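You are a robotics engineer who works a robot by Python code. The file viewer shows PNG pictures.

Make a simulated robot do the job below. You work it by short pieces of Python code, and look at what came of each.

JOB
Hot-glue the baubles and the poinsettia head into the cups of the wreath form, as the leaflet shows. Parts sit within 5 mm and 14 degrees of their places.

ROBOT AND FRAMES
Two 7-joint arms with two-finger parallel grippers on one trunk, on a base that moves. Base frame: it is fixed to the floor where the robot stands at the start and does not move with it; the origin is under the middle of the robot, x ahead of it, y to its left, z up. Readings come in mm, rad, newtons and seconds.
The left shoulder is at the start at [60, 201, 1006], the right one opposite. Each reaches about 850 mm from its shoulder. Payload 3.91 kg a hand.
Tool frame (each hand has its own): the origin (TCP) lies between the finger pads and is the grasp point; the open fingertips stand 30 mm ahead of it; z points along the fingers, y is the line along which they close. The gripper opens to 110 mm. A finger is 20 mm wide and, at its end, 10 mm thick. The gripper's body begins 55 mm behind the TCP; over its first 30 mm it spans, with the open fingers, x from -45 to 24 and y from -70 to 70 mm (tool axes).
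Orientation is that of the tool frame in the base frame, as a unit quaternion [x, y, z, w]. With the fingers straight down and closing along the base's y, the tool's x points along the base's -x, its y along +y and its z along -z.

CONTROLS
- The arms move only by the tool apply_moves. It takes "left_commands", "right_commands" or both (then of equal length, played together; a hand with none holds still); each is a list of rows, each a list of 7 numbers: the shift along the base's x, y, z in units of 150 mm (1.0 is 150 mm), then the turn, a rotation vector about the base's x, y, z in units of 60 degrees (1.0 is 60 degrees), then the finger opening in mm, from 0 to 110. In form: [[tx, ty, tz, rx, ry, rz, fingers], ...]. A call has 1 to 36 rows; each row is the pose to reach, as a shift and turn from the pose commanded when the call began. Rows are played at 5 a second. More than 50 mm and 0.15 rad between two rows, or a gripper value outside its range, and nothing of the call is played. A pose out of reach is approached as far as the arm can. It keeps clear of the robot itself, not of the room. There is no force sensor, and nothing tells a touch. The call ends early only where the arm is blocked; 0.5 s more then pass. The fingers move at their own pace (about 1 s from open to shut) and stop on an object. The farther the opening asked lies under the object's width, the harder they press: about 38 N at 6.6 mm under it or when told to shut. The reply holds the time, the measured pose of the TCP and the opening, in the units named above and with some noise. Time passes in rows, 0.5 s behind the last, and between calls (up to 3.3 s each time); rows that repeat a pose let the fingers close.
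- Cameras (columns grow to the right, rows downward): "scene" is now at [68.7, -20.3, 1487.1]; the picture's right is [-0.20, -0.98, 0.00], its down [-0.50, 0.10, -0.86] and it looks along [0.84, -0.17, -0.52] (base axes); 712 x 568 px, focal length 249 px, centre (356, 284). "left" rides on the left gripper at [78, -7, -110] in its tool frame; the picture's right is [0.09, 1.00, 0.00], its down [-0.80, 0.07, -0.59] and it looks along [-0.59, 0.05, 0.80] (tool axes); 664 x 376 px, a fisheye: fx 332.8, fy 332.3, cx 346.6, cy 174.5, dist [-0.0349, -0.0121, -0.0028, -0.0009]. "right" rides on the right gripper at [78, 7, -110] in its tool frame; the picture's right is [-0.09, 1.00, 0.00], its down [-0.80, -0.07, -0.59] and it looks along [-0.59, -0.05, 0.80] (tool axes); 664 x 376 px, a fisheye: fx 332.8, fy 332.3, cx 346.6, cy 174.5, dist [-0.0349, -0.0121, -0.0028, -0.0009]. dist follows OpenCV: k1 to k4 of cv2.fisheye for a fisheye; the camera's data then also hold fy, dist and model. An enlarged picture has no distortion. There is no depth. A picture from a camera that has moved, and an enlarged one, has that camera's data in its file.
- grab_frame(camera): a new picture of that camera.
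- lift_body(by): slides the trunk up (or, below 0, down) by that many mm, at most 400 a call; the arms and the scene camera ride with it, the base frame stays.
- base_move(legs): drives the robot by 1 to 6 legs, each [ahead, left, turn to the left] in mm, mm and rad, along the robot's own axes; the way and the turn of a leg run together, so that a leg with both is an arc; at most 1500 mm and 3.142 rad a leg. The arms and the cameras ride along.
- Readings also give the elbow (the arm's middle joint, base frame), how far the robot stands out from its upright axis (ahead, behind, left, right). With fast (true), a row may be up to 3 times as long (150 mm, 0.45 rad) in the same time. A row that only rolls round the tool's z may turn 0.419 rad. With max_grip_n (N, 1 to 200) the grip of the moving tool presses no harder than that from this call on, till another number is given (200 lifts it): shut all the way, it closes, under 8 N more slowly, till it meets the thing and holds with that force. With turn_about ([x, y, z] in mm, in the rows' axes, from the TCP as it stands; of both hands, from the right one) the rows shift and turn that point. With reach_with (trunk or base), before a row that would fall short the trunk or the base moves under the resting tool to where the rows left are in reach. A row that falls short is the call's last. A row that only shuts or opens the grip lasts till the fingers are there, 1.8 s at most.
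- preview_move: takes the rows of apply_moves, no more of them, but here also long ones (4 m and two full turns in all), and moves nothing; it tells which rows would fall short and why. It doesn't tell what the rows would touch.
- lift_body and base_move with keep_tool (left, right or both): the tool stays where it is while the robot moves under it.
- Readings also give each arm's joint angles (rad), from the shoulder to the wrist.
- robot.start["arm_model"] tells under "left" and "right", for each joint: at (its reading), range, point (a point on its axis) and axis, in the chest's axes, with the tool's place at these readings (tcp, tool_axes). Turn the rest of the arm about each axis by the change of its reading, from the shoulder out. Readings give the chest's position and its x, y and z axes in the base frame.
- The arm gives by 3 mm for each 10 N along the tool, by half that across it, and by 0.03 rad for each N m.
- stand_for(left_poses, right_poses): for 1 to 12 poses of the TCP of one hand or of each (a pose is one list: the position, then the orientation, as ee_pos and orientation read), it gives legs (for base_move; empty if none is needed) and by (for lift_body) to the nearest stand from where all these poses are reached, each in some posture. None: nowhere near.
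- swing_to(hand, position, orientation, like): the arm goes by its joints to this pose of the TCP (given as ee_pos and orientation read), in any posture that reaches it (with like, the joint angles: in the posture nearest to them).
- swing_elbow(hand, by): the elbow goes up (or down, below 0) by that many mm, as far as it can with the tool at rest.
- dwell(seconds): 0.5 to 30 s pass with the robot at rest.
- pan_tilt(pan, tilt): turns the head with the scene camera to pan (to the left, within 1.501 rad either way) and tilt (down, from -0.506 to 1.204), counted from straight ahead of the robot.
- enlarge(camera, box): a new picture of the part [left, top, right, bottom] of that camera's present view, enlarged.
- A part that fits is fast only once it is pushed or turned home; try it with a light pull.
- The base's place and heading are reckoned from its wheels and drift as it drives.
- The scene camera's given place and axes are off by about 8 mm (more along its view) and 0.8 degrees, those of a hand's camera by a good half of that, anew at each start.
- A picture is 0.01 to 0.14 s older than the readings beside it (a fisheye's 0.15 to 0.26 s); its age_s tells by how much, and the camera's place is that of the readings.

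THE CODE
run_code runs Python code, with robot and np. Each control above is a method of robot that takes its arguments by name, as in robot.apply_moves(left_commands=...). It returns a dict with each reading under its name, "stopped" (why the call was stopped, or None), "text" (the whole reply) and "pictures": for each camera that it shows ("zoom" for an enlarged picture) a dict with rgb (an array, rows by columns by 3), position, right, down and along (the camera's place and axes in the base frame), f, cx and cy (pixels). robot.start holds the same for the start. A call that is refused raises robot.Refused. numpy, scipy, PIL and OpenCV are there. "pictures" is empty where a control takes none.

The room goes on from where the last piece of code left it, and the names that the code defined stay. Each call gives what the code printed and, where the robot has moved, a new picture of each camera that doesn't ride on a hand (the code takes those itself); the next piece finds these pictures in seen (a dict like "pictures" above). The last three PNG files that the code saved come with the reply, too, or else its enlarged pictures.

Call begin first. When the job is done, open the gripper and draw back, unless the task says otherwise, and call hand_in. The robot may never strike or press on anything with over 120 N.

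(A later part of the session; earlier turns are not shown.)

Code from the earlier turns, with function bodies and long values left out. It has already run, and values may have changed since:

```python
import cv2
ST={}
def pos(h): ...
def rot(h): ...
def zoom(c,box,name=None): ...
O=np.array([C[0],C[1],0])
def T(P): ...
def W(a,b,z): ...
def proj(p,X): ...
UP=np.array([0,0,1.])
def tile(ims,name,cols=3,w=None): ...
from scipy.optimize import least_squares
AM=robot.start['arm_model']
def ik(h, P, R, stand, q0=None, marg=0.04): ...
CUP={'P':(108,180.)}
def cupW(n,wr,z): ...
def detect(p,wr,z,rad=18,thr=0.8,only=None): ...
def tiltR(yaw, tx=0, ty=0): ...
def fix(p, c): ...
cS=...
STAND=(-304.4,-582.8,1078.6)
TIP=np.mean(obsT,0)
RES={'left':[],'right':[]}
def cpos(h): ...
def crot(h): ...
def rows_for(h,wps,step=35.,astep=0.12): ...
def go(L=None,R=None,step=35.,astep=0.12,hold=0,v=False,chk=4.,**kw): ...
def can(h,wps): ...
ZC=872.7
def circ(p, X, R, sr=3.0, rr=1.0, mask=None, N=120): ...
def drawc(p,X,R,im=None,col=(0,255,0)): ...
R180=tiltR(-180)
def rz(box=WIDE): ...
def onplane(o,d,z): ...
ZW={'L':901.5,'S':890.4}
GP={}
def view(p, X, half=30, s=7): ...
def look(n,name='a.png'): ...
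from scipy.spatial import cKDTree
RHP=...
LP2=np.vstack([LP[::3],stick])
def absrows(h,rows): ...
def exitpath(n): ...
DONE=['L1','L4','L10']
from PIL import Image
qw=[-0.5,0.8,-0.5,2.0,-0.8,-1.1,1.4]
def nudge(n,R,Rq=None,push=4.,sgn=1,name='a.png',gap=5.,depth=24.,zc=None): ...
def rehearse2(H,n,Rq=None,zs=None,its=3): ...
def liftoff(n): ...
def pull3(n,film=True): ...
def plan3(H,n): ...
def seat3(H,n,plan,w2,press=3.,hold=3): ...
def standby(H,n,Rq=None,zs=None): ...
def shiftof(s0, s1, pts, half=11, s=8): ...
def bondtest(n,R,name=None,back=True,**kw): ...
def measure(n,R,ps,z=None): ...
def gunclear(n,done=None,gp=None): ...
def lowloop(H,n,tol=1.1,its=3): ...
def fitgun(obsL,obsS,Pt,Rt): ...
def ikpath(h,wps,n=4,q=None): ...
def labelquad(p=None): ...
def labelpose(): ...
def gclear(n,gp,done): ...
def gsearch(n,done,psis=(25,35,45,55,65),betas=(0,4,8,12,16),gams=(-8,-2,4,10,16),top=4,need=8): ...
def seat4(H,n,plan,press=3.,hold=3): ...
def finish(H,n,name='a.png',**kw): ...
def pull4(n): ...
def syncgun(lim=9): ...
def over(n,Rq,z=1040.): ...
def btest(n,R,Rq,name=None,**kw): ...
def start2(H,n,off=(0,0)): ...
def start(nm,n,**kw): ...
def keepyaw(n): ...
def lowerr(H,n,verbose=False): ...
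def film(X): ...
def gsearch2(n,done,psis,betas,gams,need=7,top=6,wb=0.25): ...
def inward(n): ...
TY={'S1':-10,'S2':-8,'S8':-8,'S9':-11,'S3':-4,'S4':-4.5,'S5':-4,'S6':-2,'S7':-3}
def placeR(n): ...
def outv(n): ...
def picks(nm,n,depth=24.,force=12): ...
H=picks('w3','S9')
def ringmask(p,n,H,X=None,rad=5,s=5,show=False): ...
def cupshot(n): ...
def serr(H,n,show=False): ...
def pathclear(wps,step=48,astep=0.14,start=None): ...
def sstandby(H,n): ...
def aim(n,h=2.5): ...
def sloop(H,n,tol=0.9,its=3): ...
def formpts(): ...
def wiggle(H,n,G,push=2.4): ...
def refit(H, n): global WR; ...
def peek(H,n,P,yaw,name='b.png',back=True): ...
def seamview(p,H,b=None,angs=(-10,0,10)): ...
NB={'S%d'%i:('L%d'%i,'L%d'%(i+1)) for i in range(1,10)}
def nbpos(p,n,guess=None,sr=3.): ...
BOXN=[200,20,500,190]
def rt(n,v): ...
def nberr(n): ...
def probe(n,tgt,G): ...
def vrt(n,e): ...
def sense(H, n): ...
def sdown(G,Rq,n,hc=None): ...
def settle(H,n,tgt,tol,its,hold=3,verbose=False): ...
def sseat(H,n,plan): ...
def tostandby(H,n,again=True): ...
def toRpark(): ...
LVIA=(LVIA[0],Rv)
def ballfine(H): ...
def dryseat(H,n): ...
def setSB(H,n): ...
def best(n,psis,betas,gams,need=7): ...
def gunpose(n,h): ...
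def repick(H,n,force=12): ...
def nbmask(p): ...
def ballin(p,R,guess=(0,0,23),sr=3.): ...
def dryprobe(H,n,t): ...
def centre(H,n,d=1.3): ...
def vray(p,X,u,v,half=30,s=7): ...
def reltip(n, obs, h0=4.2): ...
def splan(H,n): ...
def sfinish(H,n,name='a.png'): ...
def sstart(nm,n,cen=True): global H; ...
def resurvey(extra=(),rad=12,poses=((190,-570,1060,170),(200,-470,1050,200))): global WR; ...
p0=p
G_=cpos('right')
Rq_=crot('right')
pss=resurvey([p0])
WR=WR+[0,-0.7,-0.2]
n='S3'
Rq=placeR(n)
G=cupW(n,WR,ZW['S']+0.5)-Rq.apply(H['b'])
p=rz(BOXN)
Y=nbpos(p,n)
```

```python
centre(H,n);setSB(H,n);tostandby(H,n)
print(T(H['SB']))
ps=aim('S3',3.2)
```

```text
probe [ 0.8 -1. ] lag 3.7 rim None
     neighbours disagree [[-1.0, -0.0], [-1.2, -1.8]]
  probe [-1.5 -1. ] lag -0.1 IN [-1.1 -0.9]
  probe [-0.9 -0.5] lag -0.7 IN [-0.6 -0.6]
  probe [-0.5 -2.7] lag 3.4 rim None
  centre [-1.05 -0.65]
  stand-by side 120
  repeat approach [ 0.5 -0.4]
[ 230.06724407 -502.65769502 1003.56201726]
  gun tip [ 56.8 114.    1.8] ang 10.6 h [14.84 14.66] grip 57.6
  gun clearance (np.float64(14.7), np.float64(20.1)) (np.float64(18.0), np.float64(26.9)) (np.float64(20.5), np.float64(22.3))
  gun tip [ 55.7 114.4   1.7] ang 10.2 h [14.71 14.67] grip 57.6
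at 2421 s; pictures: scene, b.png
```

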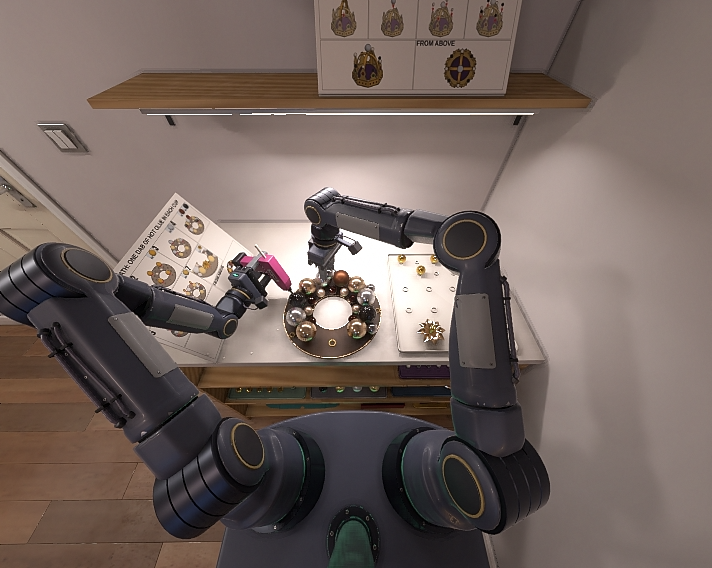

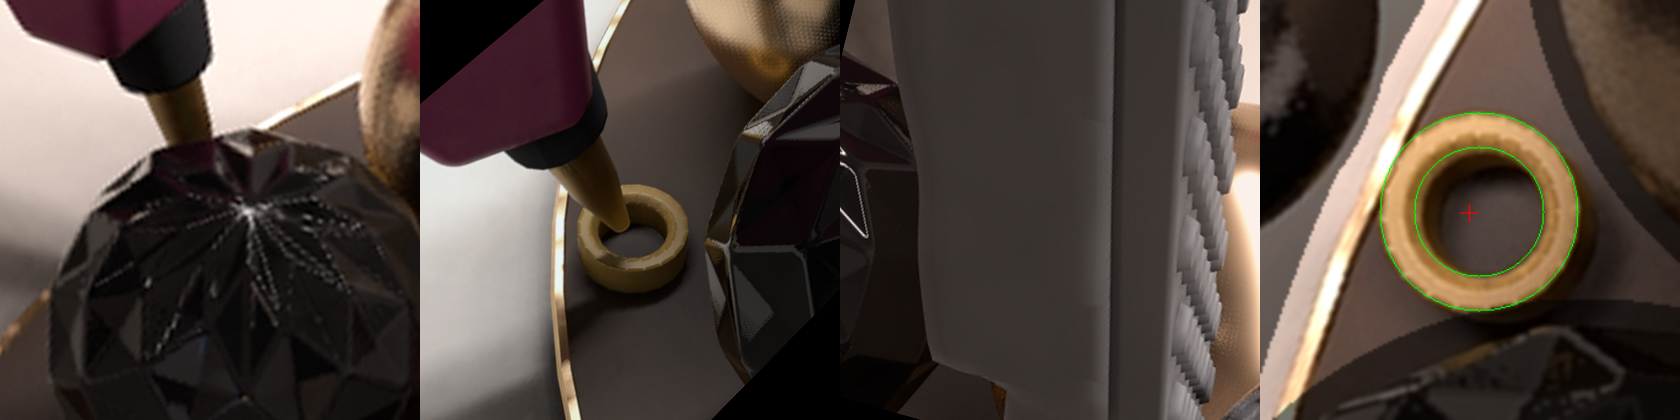

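```python
gp=cpos('left')+crot('left').apply(LP2)
for P_,y_ in [(W(273,-490,1040),180),(W(280,-480,1030),200),(W(270,-470,1020),215),(W(280,-500,1020),200)]:
    Rk=tiltR(y_,0,TY.get(n,0));c=min(cKDTree(x[0]+x[1].apply(RHP)).query(gp)[0].min() for x in absrows('right',rows_for('right',[(P_,Rk)],20,0.1)[0]))
    print(T(P_),y_,round(c),can('right',[(P_,Rk)]),T(P_+Rk.apply([78,7,-110])).round(0))
z=peek(H,n,W(280,-480,1030),200)
```

```text
[ 273. -490. 1040.] 180 71 True [ 188. -483. 1144.]
[ 280. -480. 1030.] 200 62 True [ 197. -503. 1134.]
[ 270. -470. 1020.] 215 48 True [ 196. -513. 1124.]
[ 280. -500. 1020.] 200 73 True [ 197. -523. 1124.]
  peek clearance 62
at 2425 s; pictures: scene, b.png
```

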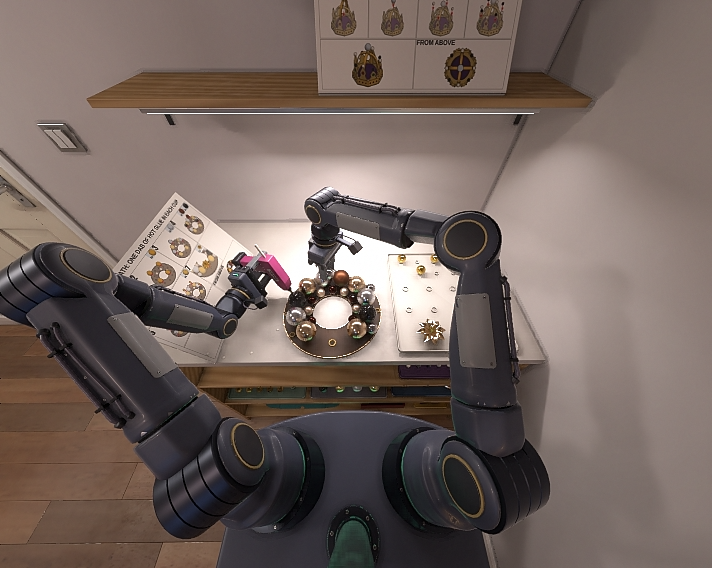

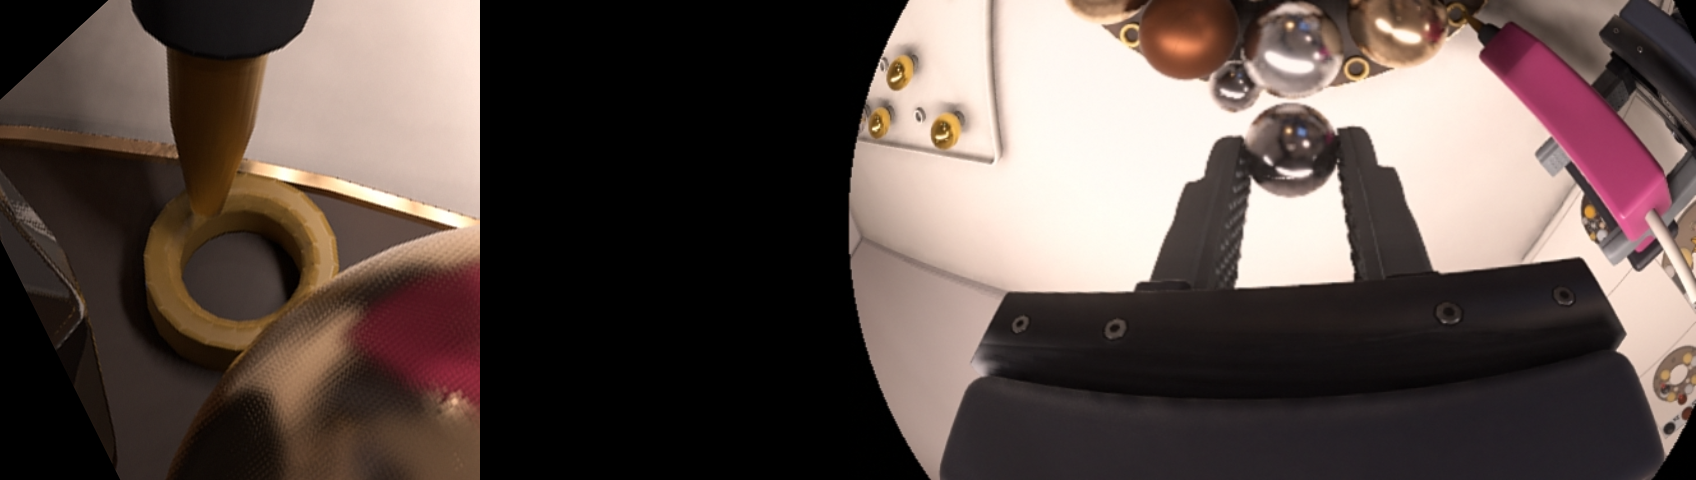

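```python
l=reltip('S3',[(z,(204*7/12,213*7/12),(242*7/12,260*7/12)),(ps[1],(198,229),(213,229))])
go(L=[(cpos('left')-l*[1,1,0],None)],hold=4)
z=peek(H,n,W(280,-480,1030),200,name=None);ims,ps=look(n,None)
tile([view(z,cupW(n,WR,ZC)),ims[1],ims[0]],'b.png',3)
```

```text
tip [-2.4  3.2  4. ] at rim [-2.9  1.9] lands [-3.7 -0.3] res 0.3
  peek clearance 62
at 2430 s; pictures: scene, b.png
```

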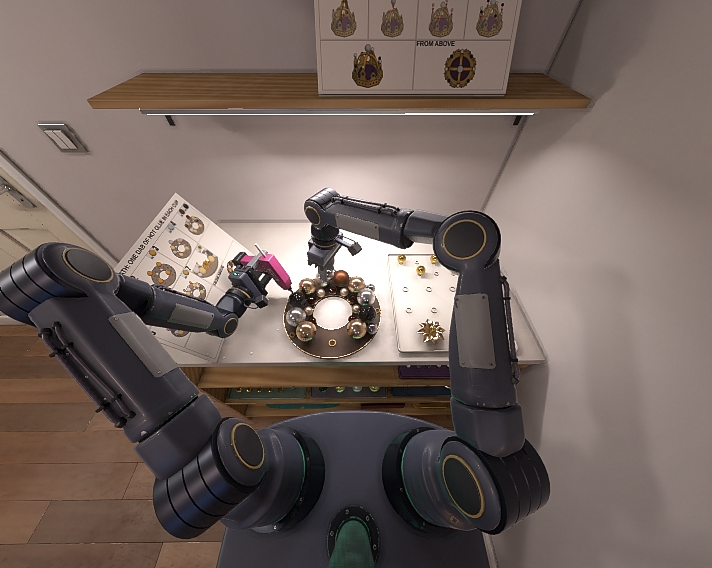

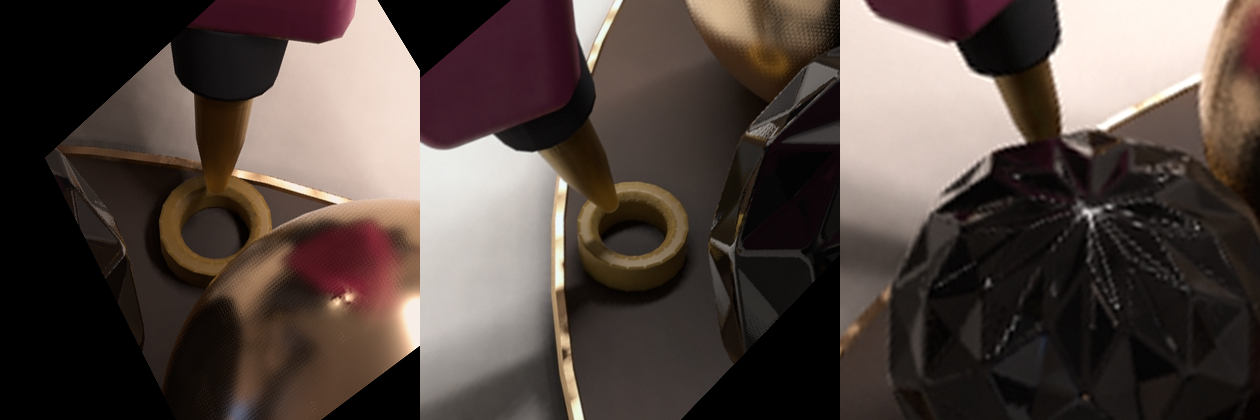

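```python
l=reltip('S3',[(z,(215,192),(215,224)),(ps[1],(189,209),(213,226))])
assert np.linalg.norm(l[:2])<1.5
sfinish(H,'S3')
```

```text
tip [0.8 3.1 4.3] at rim [0.3 1.6] lands [-0.6 -0.6] res 0.2
  rows 13 delay 6
  pull: t0 2430.3 squeezed 54.1 asked 57.3 got 58.3 snug 57.7 t 2432.6
   low t 2436.4 [-0.6  0.1]
  seat t 2437.6 lag 3.0 HOME
  press lag 3.9 left grip 57.7
  released, moved [ 0.   0.9 -0.4]
  BOND TEST S3 [[0.3, 0.3, 0.6, 0.8, 0.8, 1.3, 1.4, 1.4, 1.5], [0.3, 0.3, 0.6, 0.7, 0.8, 0.9, 1.1, 1.2, 1.3]]
  gun tip [ 55.1 114.7   1.5] ang 10.1 h [14.88 14.64] grip 57.7
at 2480 s; pictures: scene, a.png
```

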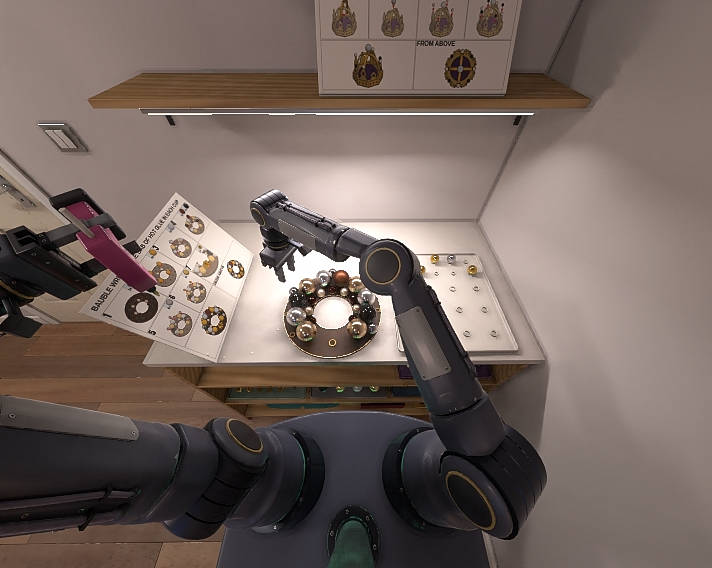

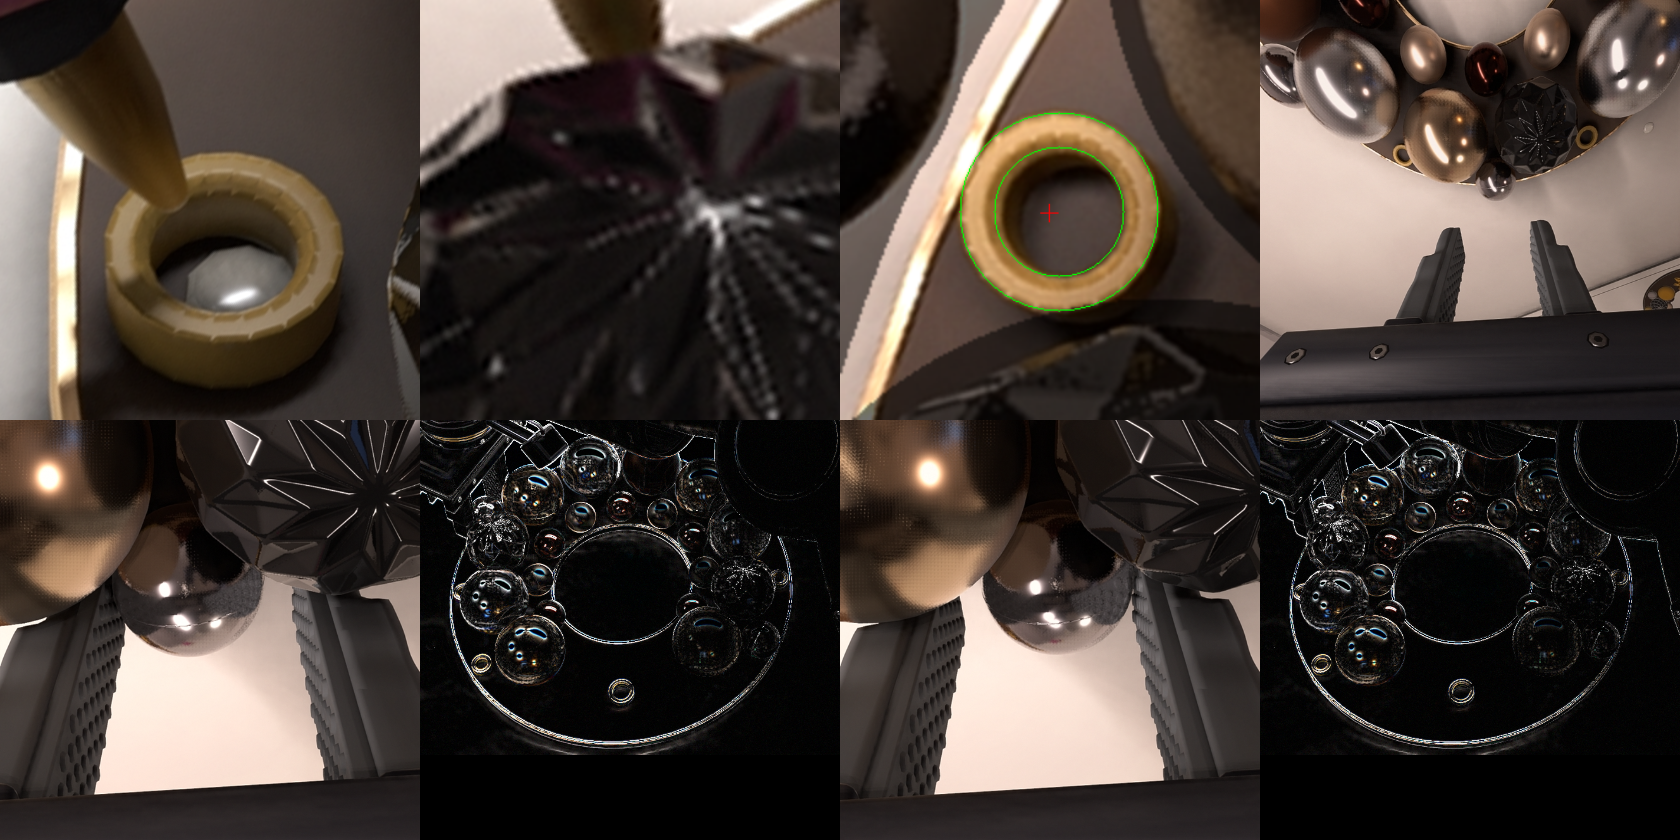

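```python
n='S1';pss=resurvey(rad=8)
k_,o=gsearch2(n,DONE,[10,15,20,25,30,35,40,45],[-6,-4,-2,0,2,4],[-16,-12,-8,-4,0,4,8],need=5,top=6,wb=0.35);print(k_,[x[:4] for x in o])
print(inward(n),T(O+placeR(n).apply([1,0,0])).round(2))
```

```text
[('P', [-0.8, -0.7]), ('S1', [-0.1, 0.9]), ('P', [-0.1, 0.1]), ('S1', [-0.1, 0.9])]
  resurvey [ 169.  -512.5    3.1] shift [-0.2  0.4 -0. ] rms 0.45
118 [((20, -2, -4), 7.7, 80, 0.11), ((20, -2, -8), 7.6, 72, 0.13), ((20, -2, -16), 7.6, 58, 0.15), ((15, 0, -16), 6.9, 64, 0.14), ((20, -2, -12), 7.6, 65, 0.14), ((15, 0, -12), 6.9, 71, 0.12)]
False [-0.59  0.78 -0.17]
at 2485 s; pictures: scene, 3018_zoom.png, 3020_zoom.png, 3021_zoom.png
```

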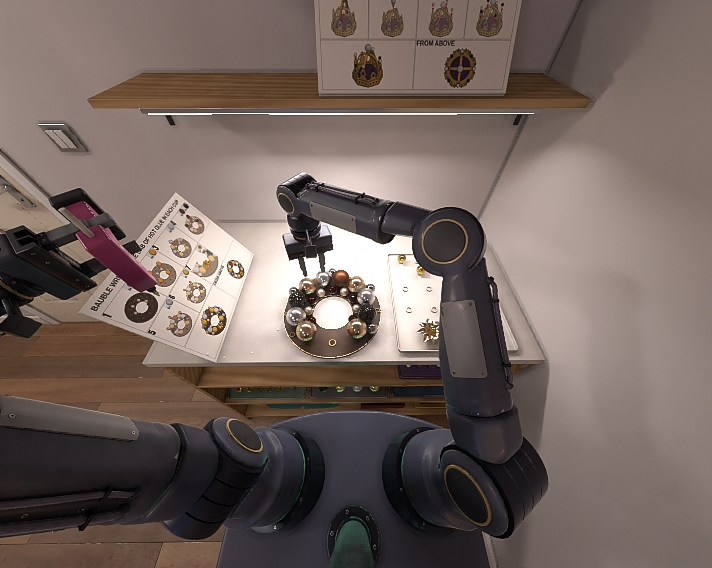

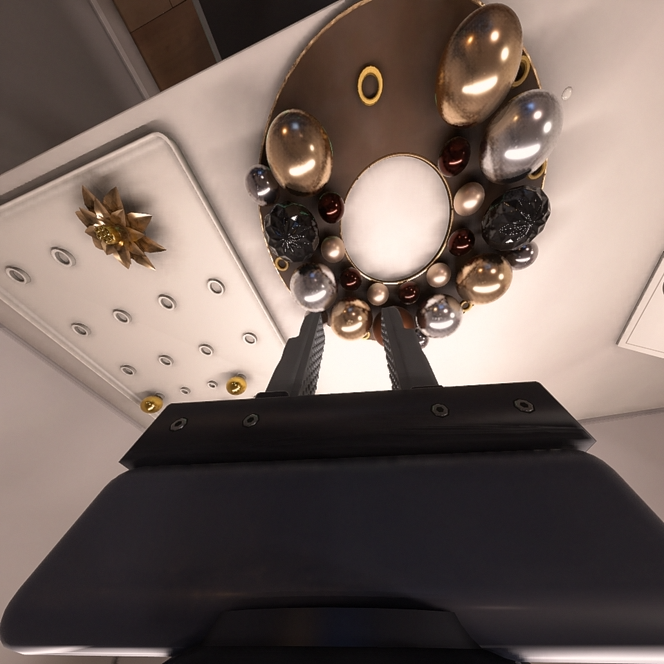

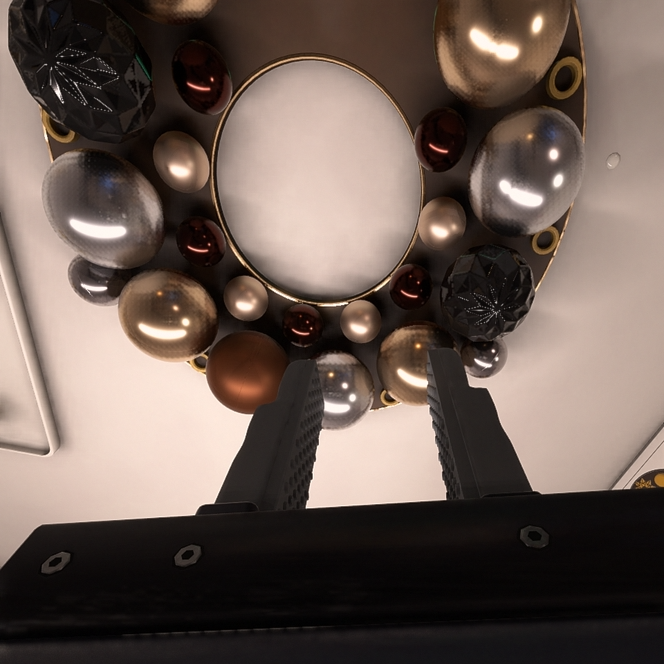

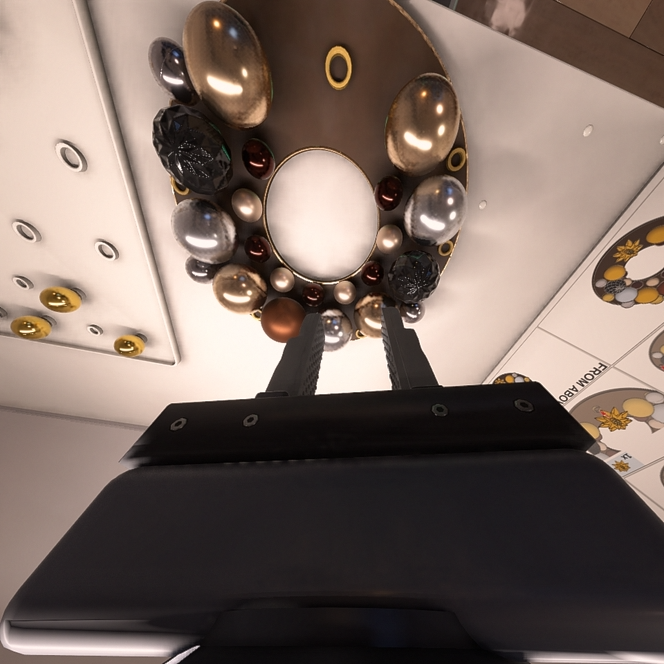

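```python
for gp_ in [(20,-2,-16),(20,-2,-8),(25,-2,-12),(30,-4,-4),(30,-4,-12),(25,-4,-8),(35,-4,-8)]:
    GP[n]=gp_;P0,R0=gunpose(n,0);e,q,el,wr=ik('left',P0,R0,STAND,qw);rg=np.array(AM['left']['range']);m=np.minimum(q-rg[:,0],rg[:,1]-q)
    print(gp_,gunclear(n),round(e,2),m.round(2),can('left',[LVIA,gunpose(n,85),gunpose(n,0)]+[w_[:2] for w_ in exitpath(n)[:4]]))
```

```text
(20, -2, -16) (np.float64(8.0), np.float64(56.4)) 0.0 [2.02 1.22 1.99 0.21 1.89 0.15 1.43] True
(20, -2, -8) (np.float64(7.9), np.float64(70.8)) 0.0 [2.08 1.23 1.98 0.15 1.93 0.13 1.59] True
(25, -2, -12) (np.float64(7.2), np.float64(50.9)) 0.0 [2.06 1.24 1.95 0.23 1.81 0.18 1.46] True
(30, -4, -4) (np.float64(7.6), np.float64(51.3)) 0.0 [2.06 1.24 1.95 0.24 1.72 0.15 1.62] True
(30, -4, -12) (np.float64(7.4), np.float64(35.8)) 0.0 [2.02 1.23 1.96 0.3  1.7  0.16 1.44] True
(25, -4, -8) (np.float64(8.6), np.float64(55.3)) 0.0 [2.04 1.22 1.97 0.21 1.8  0.12 1.58] True
(35, -4, -8) (np.float64(6.1), np.float64(29.8)) 0.0 [2.05 1.25 1.94 0.33 1.63 0.18 1.48] True
at 2485 s; pictures: scene
```

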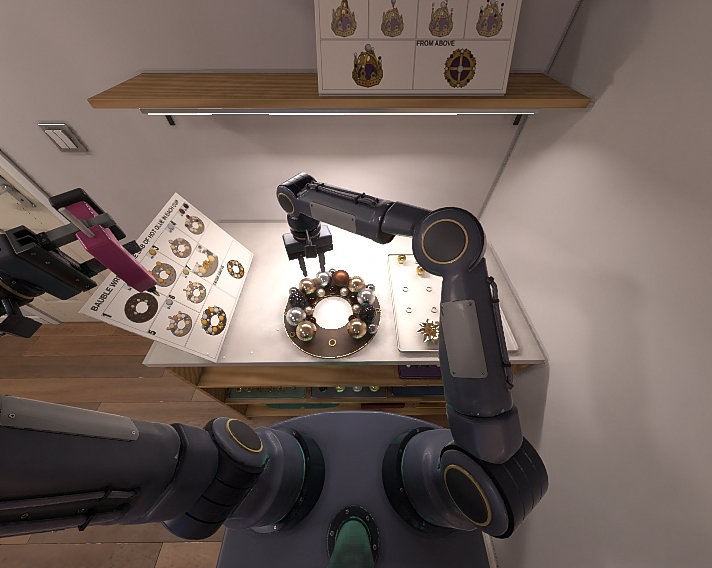

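```python
GP[n]=(23,-2,-10)
H=picks('w2',n);H['b']=ballfine(H);Rq=placeR(n);G=cupW(n,WR,ZW['S']+0.5)-Rq.apply(H['b'])
assert can('right',[(W(230,-760,1010),R180),(G+UP*85,Rq),(G-UP*3,Rq)])
go(R=[(W(230,-760,1010),R180),(G+UP*85,Rq)],step=40,hold=3,chk=9);refit(H,n)
tile(H['ims']+[cv2.resize(rz()['rgb'],(420,420))],'a.png',4)
```

```text
w2 hover [ 384.3 -933.5  886.5] moved [ 1.7 -2.5] R 15.6 score 0.76
  at grasp [-2.91  0.09 22.03] on plane [-3.88 -0.   23.69] 0.72
  at grasp [-4.94  0.5  21.9 ] on plane [-6.29  0.39 24.14] 0.74
  at grasp [-3.85  0.2  21.48] on plane [-5.   0.1 23.4] 0.72
  closed 30.6 [-4.46  0.05 23.78] lifted [-4.36 -0.09 22.75] 0.78
  ball in hand [[-4.0, 0.2, 21.9], [-4.3, 0.1, 22.3], [-4.4, 0.1, 22.8]]
  refit [ 168.9 -514.7    3.1] shift [-0.2 -2.2 -0.1] ['P', 'S1', 'S2']
at 2501 s; pictures: scene
```

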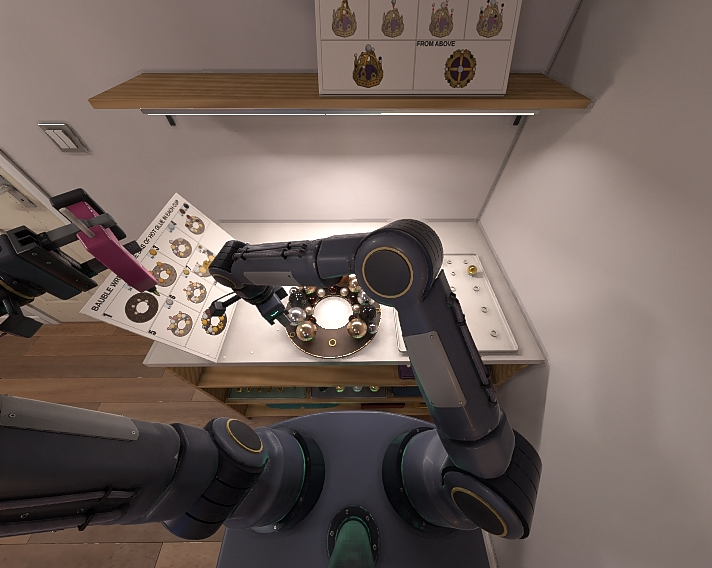

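```python
dryseat(H,n)
p=rz(BOXN);tile([cv2.resize(H['vi'],(600,600)),cv2.resize(p['rgb'],(600,600))],'a.png',2)
```

```text
probe [0 0] at touch [ 0.5 -0.2] lag 0.4 IN
  home lag 0.9 z 870.6 guided to [0.2 0.1] target [0.2 0.1]
at 2513 s; pictures: scene, a.png
```

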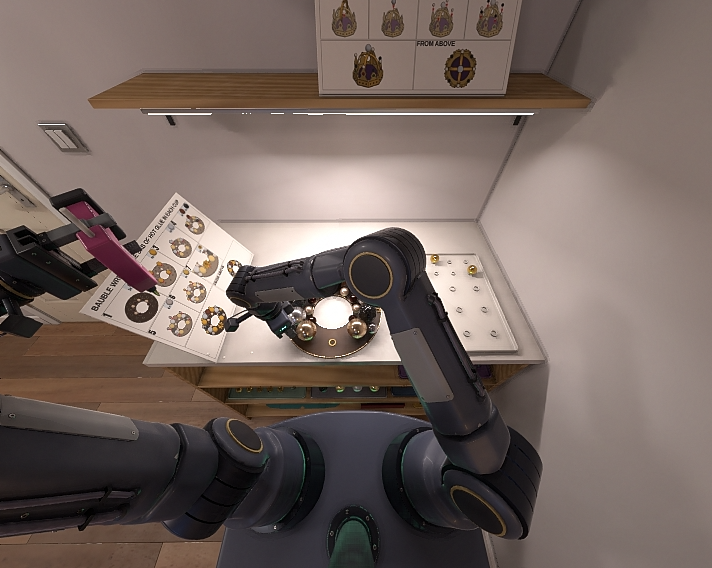

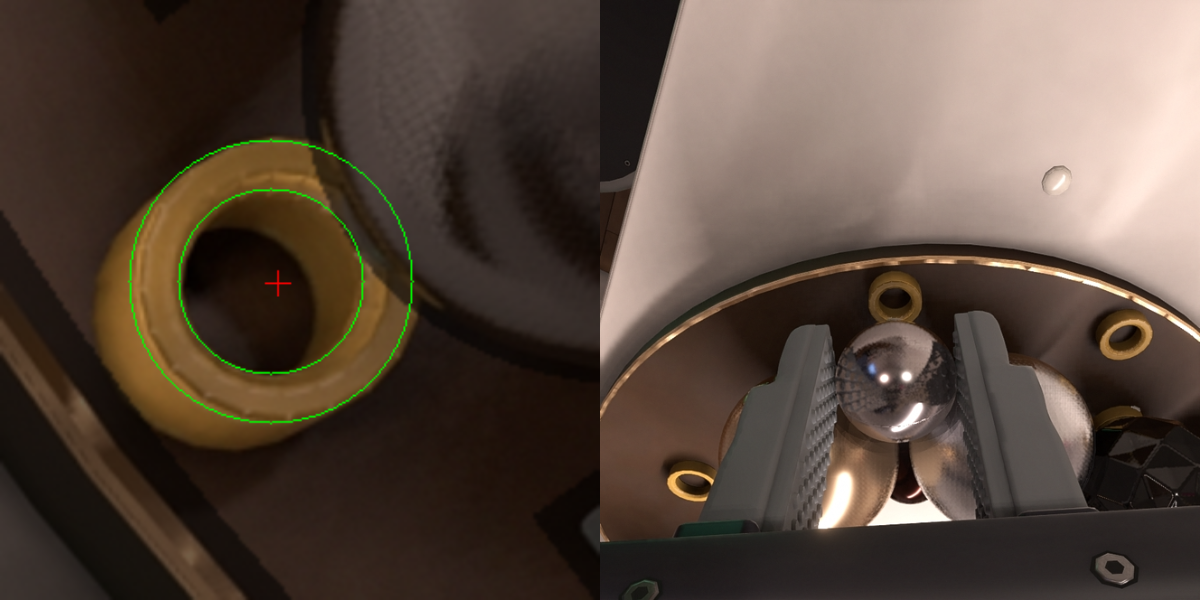

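```python
centre(H,n);setSB(H,n);tostandby(H,n)
print(T(H['SB']))
ps=aim(n,3.2)
```

```text
probe [ 2.6 -0.3] lag 0.6 IN None
  probe [-1.2  0.6] lag 4.9 rim None
  probe [0.4 1.5] lag -0.5 IN None
  probe [ 0.5 -1.4] lag 0.3 IN None
  centre [ 1.02 -0.03]
  stand-by side 190
  repeat approach [0.7 0.1]
[  82.06947507 -583.39246505 1002.09798462]
  gun tip [ 55.2 114.7   1.4] ang 10.1 h [14.86 14.63] grip 57.7
  gun clearance (np.float64(7.5), np.float64(61.2)) (np.float64(10.9), np.float64(61.4)) (np.float64(10.6), np.float64(54.1))
  gun tip [ 54.5 115.    1.8] ang 9.9 h [14.7  14.67] grip 57.8
at 2552 s; pictures: scene, b.png
```

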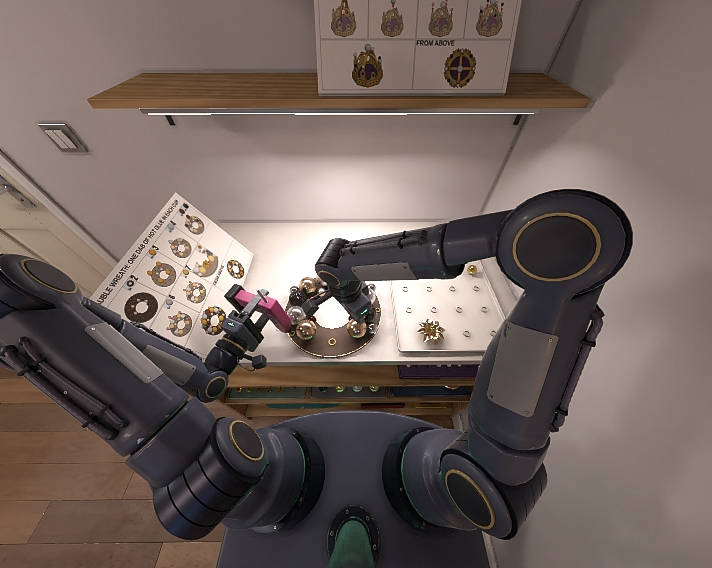

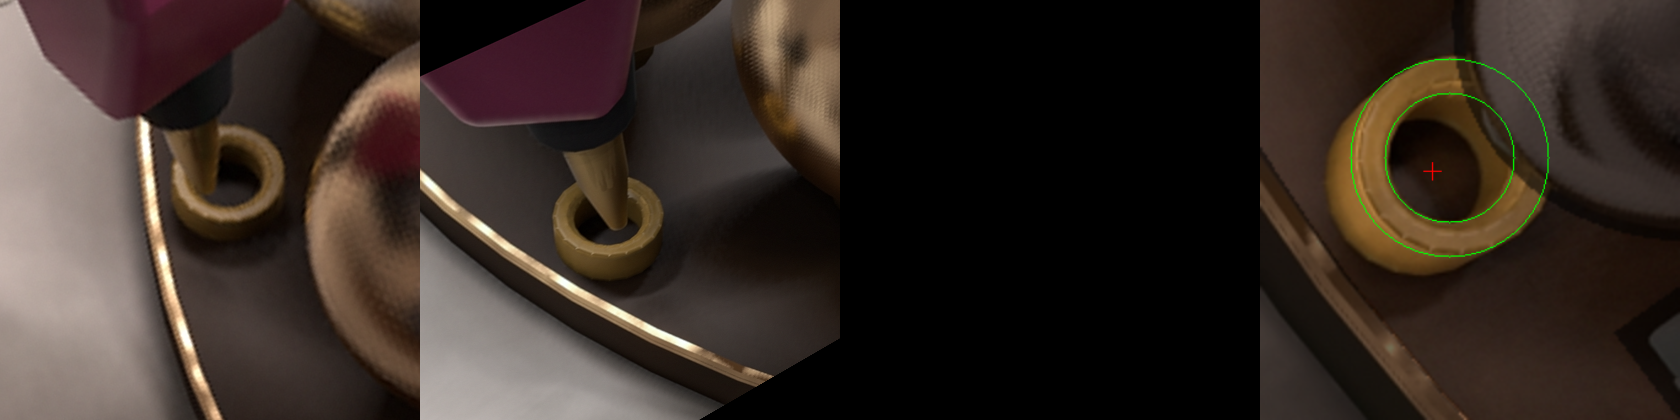

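```python
l=reltip(n,[(ps[0],(208,192),(228,174)),(ps[1],(199,227),(188,214))])
print(T(ps[0]['position']).round(),T(ps[1]['position']).round())
```

```text
tip [-5.8  0.2  3.5] at rim [-5.9 -0.4] lands [-6.2 -1.6] res 0.2
[-253. -585. 1538.] [ -24. -368.  994.]
at 2552 s; pictures: none, as the robot has not moved
```

```python
go(L=[gunpose(n,7)+(None,5)],hold=1)
q=fix(zoom('scene',[275,265,395,361]),cS)
ds={k:T(O+v[2]-cupW(k,WR,ZC))[:2].round(1) for k,v in detect(q,WR,ZC,rad=12,thr=0.6,only=['P','S8','S2']).items()};print(ds)
print(T(H['Gs']+H['Rq'].apply(H['b'])).round(1),T(cupW(n,WR,ZC)).round(1),T(pos('left')+rot('left').apply(TIP)).round(1))
tile([view(q,cupW('P',WR,ZC)),view(q,cupW('S8',WR,ZC)),view(q,cupW('S1',WR,ZC))],'a.png',3)
```

```text
{'P': array([4.7, 0.8]), 'S8': array([ 2.6, -2.6])}
[  87.4 -400.1  890.9] [  84.  -402.4  872.7] [  83.5 -402.1  881.4]
at 2552 s; pictures: scene, a.png
```

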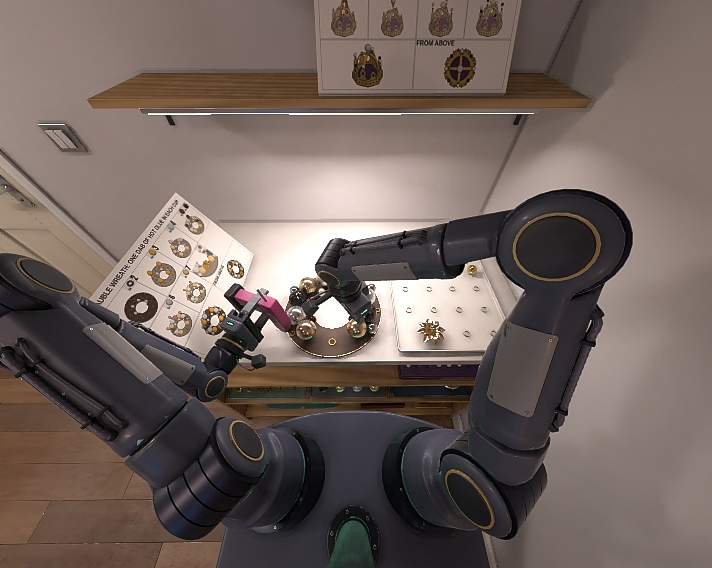

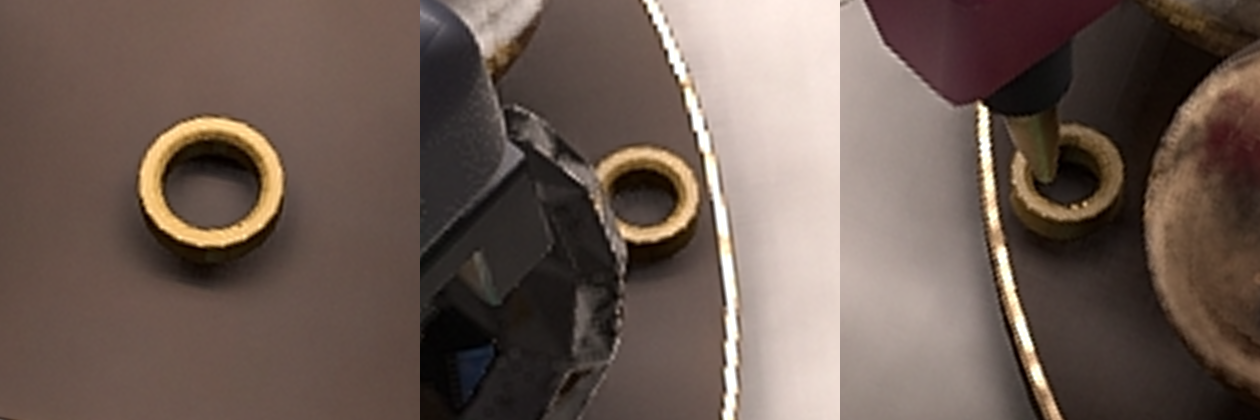

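```python
WR=WR+[4.3,0.2,-0.7]
go(L=[gunpose(n,7)+(None,4),gunpose(n,3.6)+(None,4)],hold=4)
ims,ps=look(n,None);tile(ims[:2],'b.png',2)
```

```text
at 2554 s; pictures: scene, b.png
```

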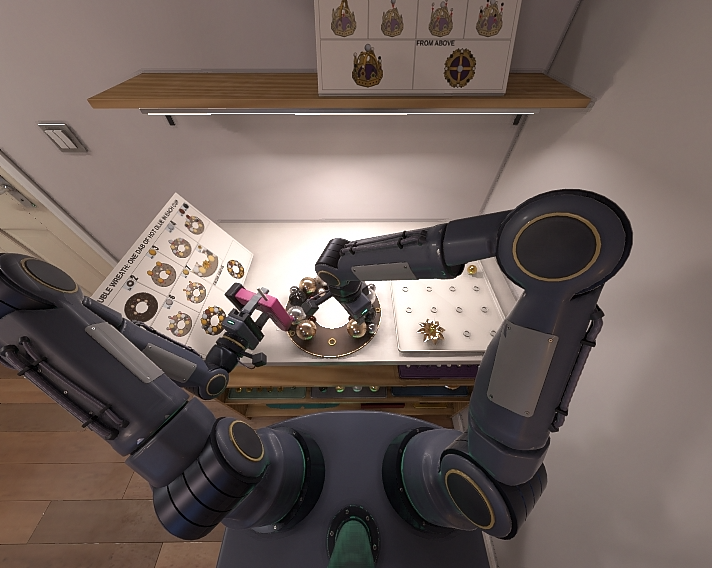

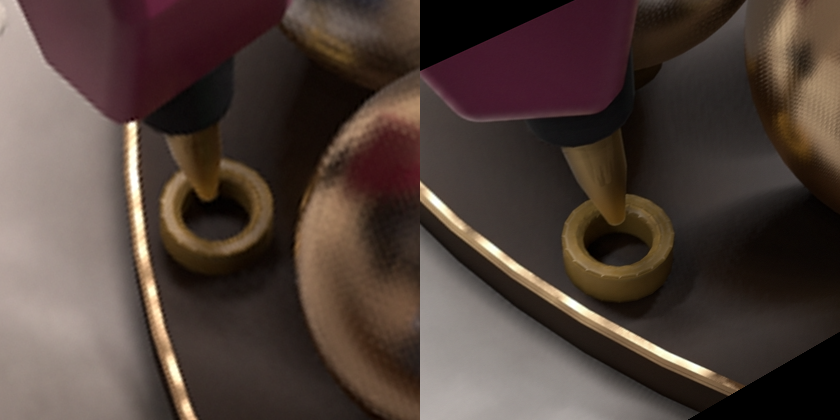

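```python
l=reltip(n,[(ps[0],(208,196),(217,206)),(ps[1],(196,221),(198,234))])
if np.linalg.norm(l[:2])>0.9: go(L=[(cpos('left')-l*[1,1,0],None)],hold=4)
assert np.linalg.norm(l[:2])<2.2
sfinish(H,n)
```

```text
tip [-1.3  0.7  4.3] at rim [-1.5 -0. ] lands [-1.7 -1.2] res 0.0
  rows 15 delay 6
  pull: t0 2554.9 squeezed 54.2 asked 57.4 got 58.6 snug 57.6 t 2557.2
   low t 2560.7 [-0.5  0.3]
  seat t 2561.8 lag 1.6 HOME
  press lag 2.6 left grip 58.0
  released, moved [ 0.2 -0.2 -1. ]
  BOND TEST S1 [[0.7, 0.9, 1.1, 1.2, 1.5, 1.5, 1.6, 1.8], [0.6, 0.9, 1.2, 1.4, 1.7, 2.0, 2.1, 2.3]]
  gun tip [ 55.5 114.6   1.5] ang 10.3 h [14.85 14.61] grip 58.0
at 2604 s; pictures: scene, a.png
```

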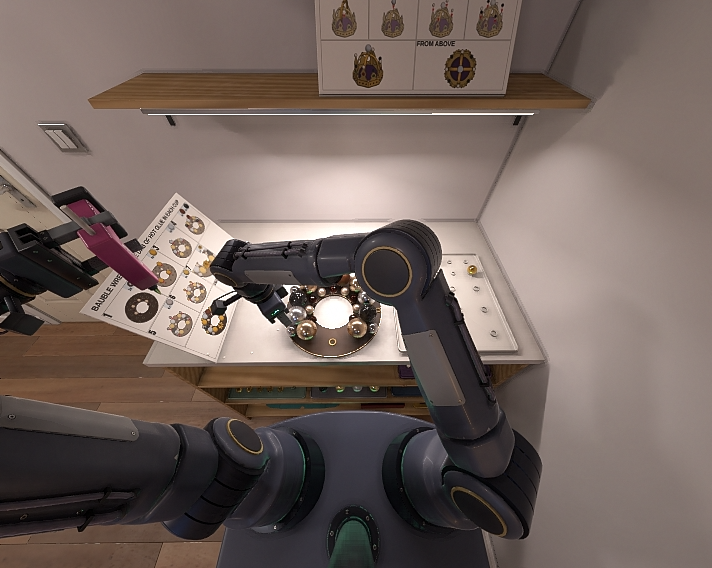

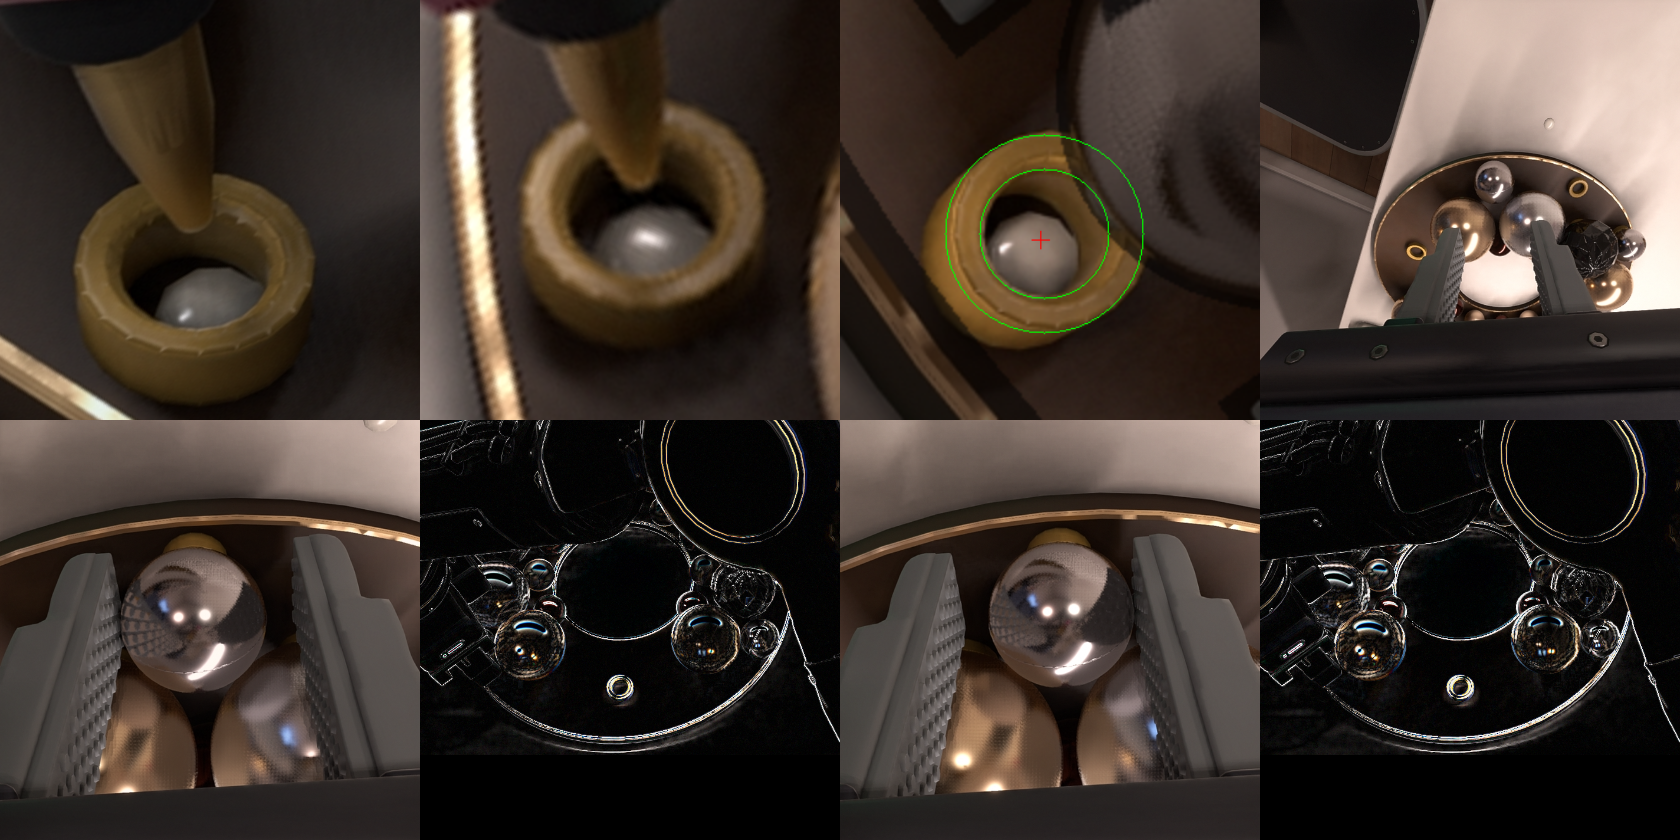

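```python
def resurvey(extra=(),rad=10,poses=((190,-570,1060,170),(200,-470,1050,200))):
    global WR
    ps=list(extra)
    for a_,b_,z_,y_ in poses:
        go(R=[(np.r_[cpos('right')[:2],max(1000,cpos('right')[2])],None),(W(a_,b_,z_),tiltR(y_))],hold=3,chk=9);ps+=[rz(),rz([60,0,620,317])]
    em=[c for c in CUP if c not in DONE];w0=WR.copy()
    ds=[(c_,v[2]) for p in ps for c_,v in detect(p,WR,ZC,rad=rad,thr=0.82,only=em).items()] if em else []
    bs=[]
    for p in ps[-4::2]:
        for c_ in ['L1','L2','L4','L5','L6','L7','L8','L10']:
            X=cupW(c_,WR,902.);u,v=proj(p,X)
            if 70<u<594 and 70<v<300:
                d,R2,s_,D=circ(p,X,27.3,sr=7,rr=0.5)
                if s_>0.6: bs.append((c_,onplane(p['position'],d,902.)))
    print([(c_,T(O+Q-cupW(c_,WR,ZC))[:2].round(1).tolist()) for c_,Q in ds+bs])
    f=lambda x:np.r_[np.concatenate([(cupW(c_,x,ZC)-Q)[:2] for c_,Q in ds]+[0.7*(cupW(c_,x,ZC)-Q)[:2] for c_,Q in bs]),(x-w0)*[0.05,0.05,0.2]]
    s_=least_squares(f,w0,loss='soft_l1');WR=s_.x;print('  resurvey',WR.round(1),'shift',(WR-w0).round(1),'rms',np.sqrt(np.mean(s_.fun**2)).round(2));return ps
pss=resurvey()
for n,a_ in [('S2',([-10,-5,0,5,10,15,20],[-2,0,2,4],[-22,-18,-14,-10,-6])),('S4',([20,25,30,35,40,45,50,55],[0,2,4,6],[-22,-18,-14,-10,-6])),('S6',([55,60,65,70,75,80,85,90],[0,2,4,6,8],[-22,-16,-10,-4,2])),('S8',([20,25,30,40,50,55,60],[0,2,4,6],[4,10,15,20]))]:
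    k_,o=gsearch2(n,DONE,*a_,need=5,top=5,wb=0.35);print(n,k_,[x[:4] for x in o])
Image.fromarray(pss[0]['rgb']).save('a.png')
```

```text
[('P', [-2.1, -0.2]), ('P', [-1.7, -0.5]), ('L10', [-2.8, -0.3]), ('L2', [-2.7, 0.4]), ('L8', [-1.3, 0.1])]
  resurvey [ 171.1 -514.4    2.6] shift [-2.1  0.1  0.2] rms 0.26
S2 123 [((-10, 0, -22), 13.7, 32, 0.17), ((-5, 0, -22), 14.4, 32, 0.22), ((-5, 0, -18), 12.5, 38, 0.21), ((0, 0, -22), 13.4, 33, 0.26), ((5, 0, -22), 12.5, 32, 0.3)]
S4 138 [((40, 2, -22), 12.3, 20, 0.73), ((35, 2, -22), 11.5, 30, 0.75), ((45, 2, -18), 11.4, 20, 0.7), ((35, 0, -22), 10.6, 24, 0.72), ((35, 4, -22), 12.4, 36, 0.79)]
S6 98 [((85, 6, -22), 12.0, 145, 0.12), ((85, 4, -22), 10.9, 139, 0.13), ((80, 6, -22), 11.5, 141, 0.2), ((85, 2, -22), 9.9, 133, 0.15), ((75, 8, -22), 12.2, 144, 0.26)]
S8 54 [((20, 6, 20), 10.3, 355, 0.54), ((20, 0, 20), 8.1, 339, 0.51), ((20, 4, 20), 9.5, 350, 0.53), ((20, 2, 20), 8.7, 344, 0.52), ((60, 6, 10), 9.5, 245, 0.65)]
at 2608 s; pictures: scene, a.png
```

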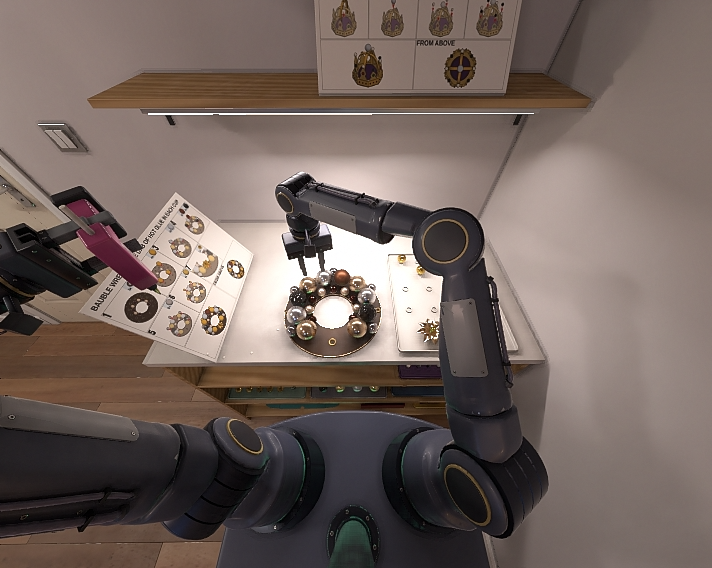

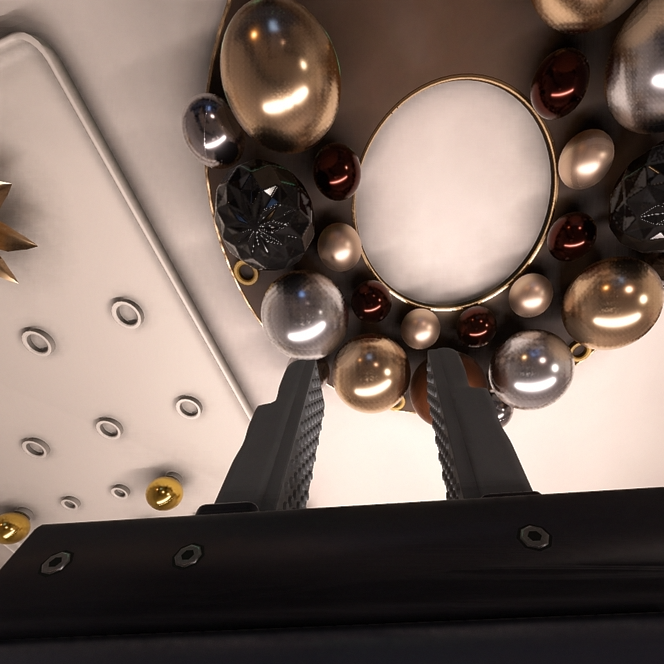

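```python
GP.update(S2=(0,0,-20),S4=(35,3,-20),S6=(78,4,-20),S8=(20,3,20))
n='S2';print(gunclear(n),can('left',[LVIA,gunpose(n,85),gunpose(n,0)]+[w_[:2] for w_ in exitpath(n)[:4]]))
def sceneform(cups=('P','S8','S2','S4','S6')):
    global WR
    q=fix(zoom('scene',[275,265,395,361]),cS)
    ds={k:T(O+v[2]-cupW(k,WR,ZC))[:2].round(1) for k,v in detect(q,WR,ZC,rad=12,thr=0.6,only=[c for c in cups if c not in DONE]).items()};print('  scene sees',ds);return ds
sceneform()
sstart('y1',n)
sceneform();print(T(H['Gs']+H['Rq'].apply(H['b'])).round(1),T(cupW(n,WR,ZC)).round(1))
tile([cv2.resize(i,(420,420)) for i in H['ims']]+[cv2.resize(H['vi'],(420,420))],'a.png',4)
```

```text
(np.float64(14.6), np.float64(34.1)) True
  scene sees {'P': array([ 2.4, -1. ]), 'S8': array([ 1.8, -3.2])}
y1 hover [ 382.2 -752.8  886.5] moved [0.7 0.2] R 15.6 score 0.8
  at grasp [-4.78  1.01 21.48] on plane [-5.76  0.94 23.09] 0.81
  at grasp [-4.61 -0.26 22.05] on plane [-5.75 -0.37 23.93] 0.8
  at grasp [-3.61  0.13 22.15] on plane [-4.76  0.02 24.09] 0.81
  closed 30.7 [-3.58  0.03 21.63] lifted [-4.13 -0.12 22.37] 0.83
  ball in hand [[-4.0, 0.2, 22.0], [-4.0, 0.1, 22.0], [-4.1, -0.1, 22.4]]
  refit [ 171.6 -515.     2.4] shift [ 0.5 -0.6 -0.2] ['S2']
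  probe [0 0] at touch [0.  0.2] lag -1.0 IN
  home lag 1.8 z 870.7 guided to [-0.2 -0.3] target [-0.2 -0.3]
  probe [2.2 0.4] lag 0.5 IN None
  probe [-1.3  0.1] lag -0.7 IN None
  probe [0.5 0.9] lag 3.6 rim None
  probe [-0.4 -1.9] lag 3.0 rim None
  centre [-0.4  -0.11]
  stand-by side 190
  repeat approach [-0.3  0.4]
  scene sees {'P': array([ 2.3, -0.5]), 'S8': array([ 1.7, -2.7])}
[ 159.3 -374.8  890.9] [ 158.4 -374.8  872.7]
at 2666 s; pictures: scene, a.png
```

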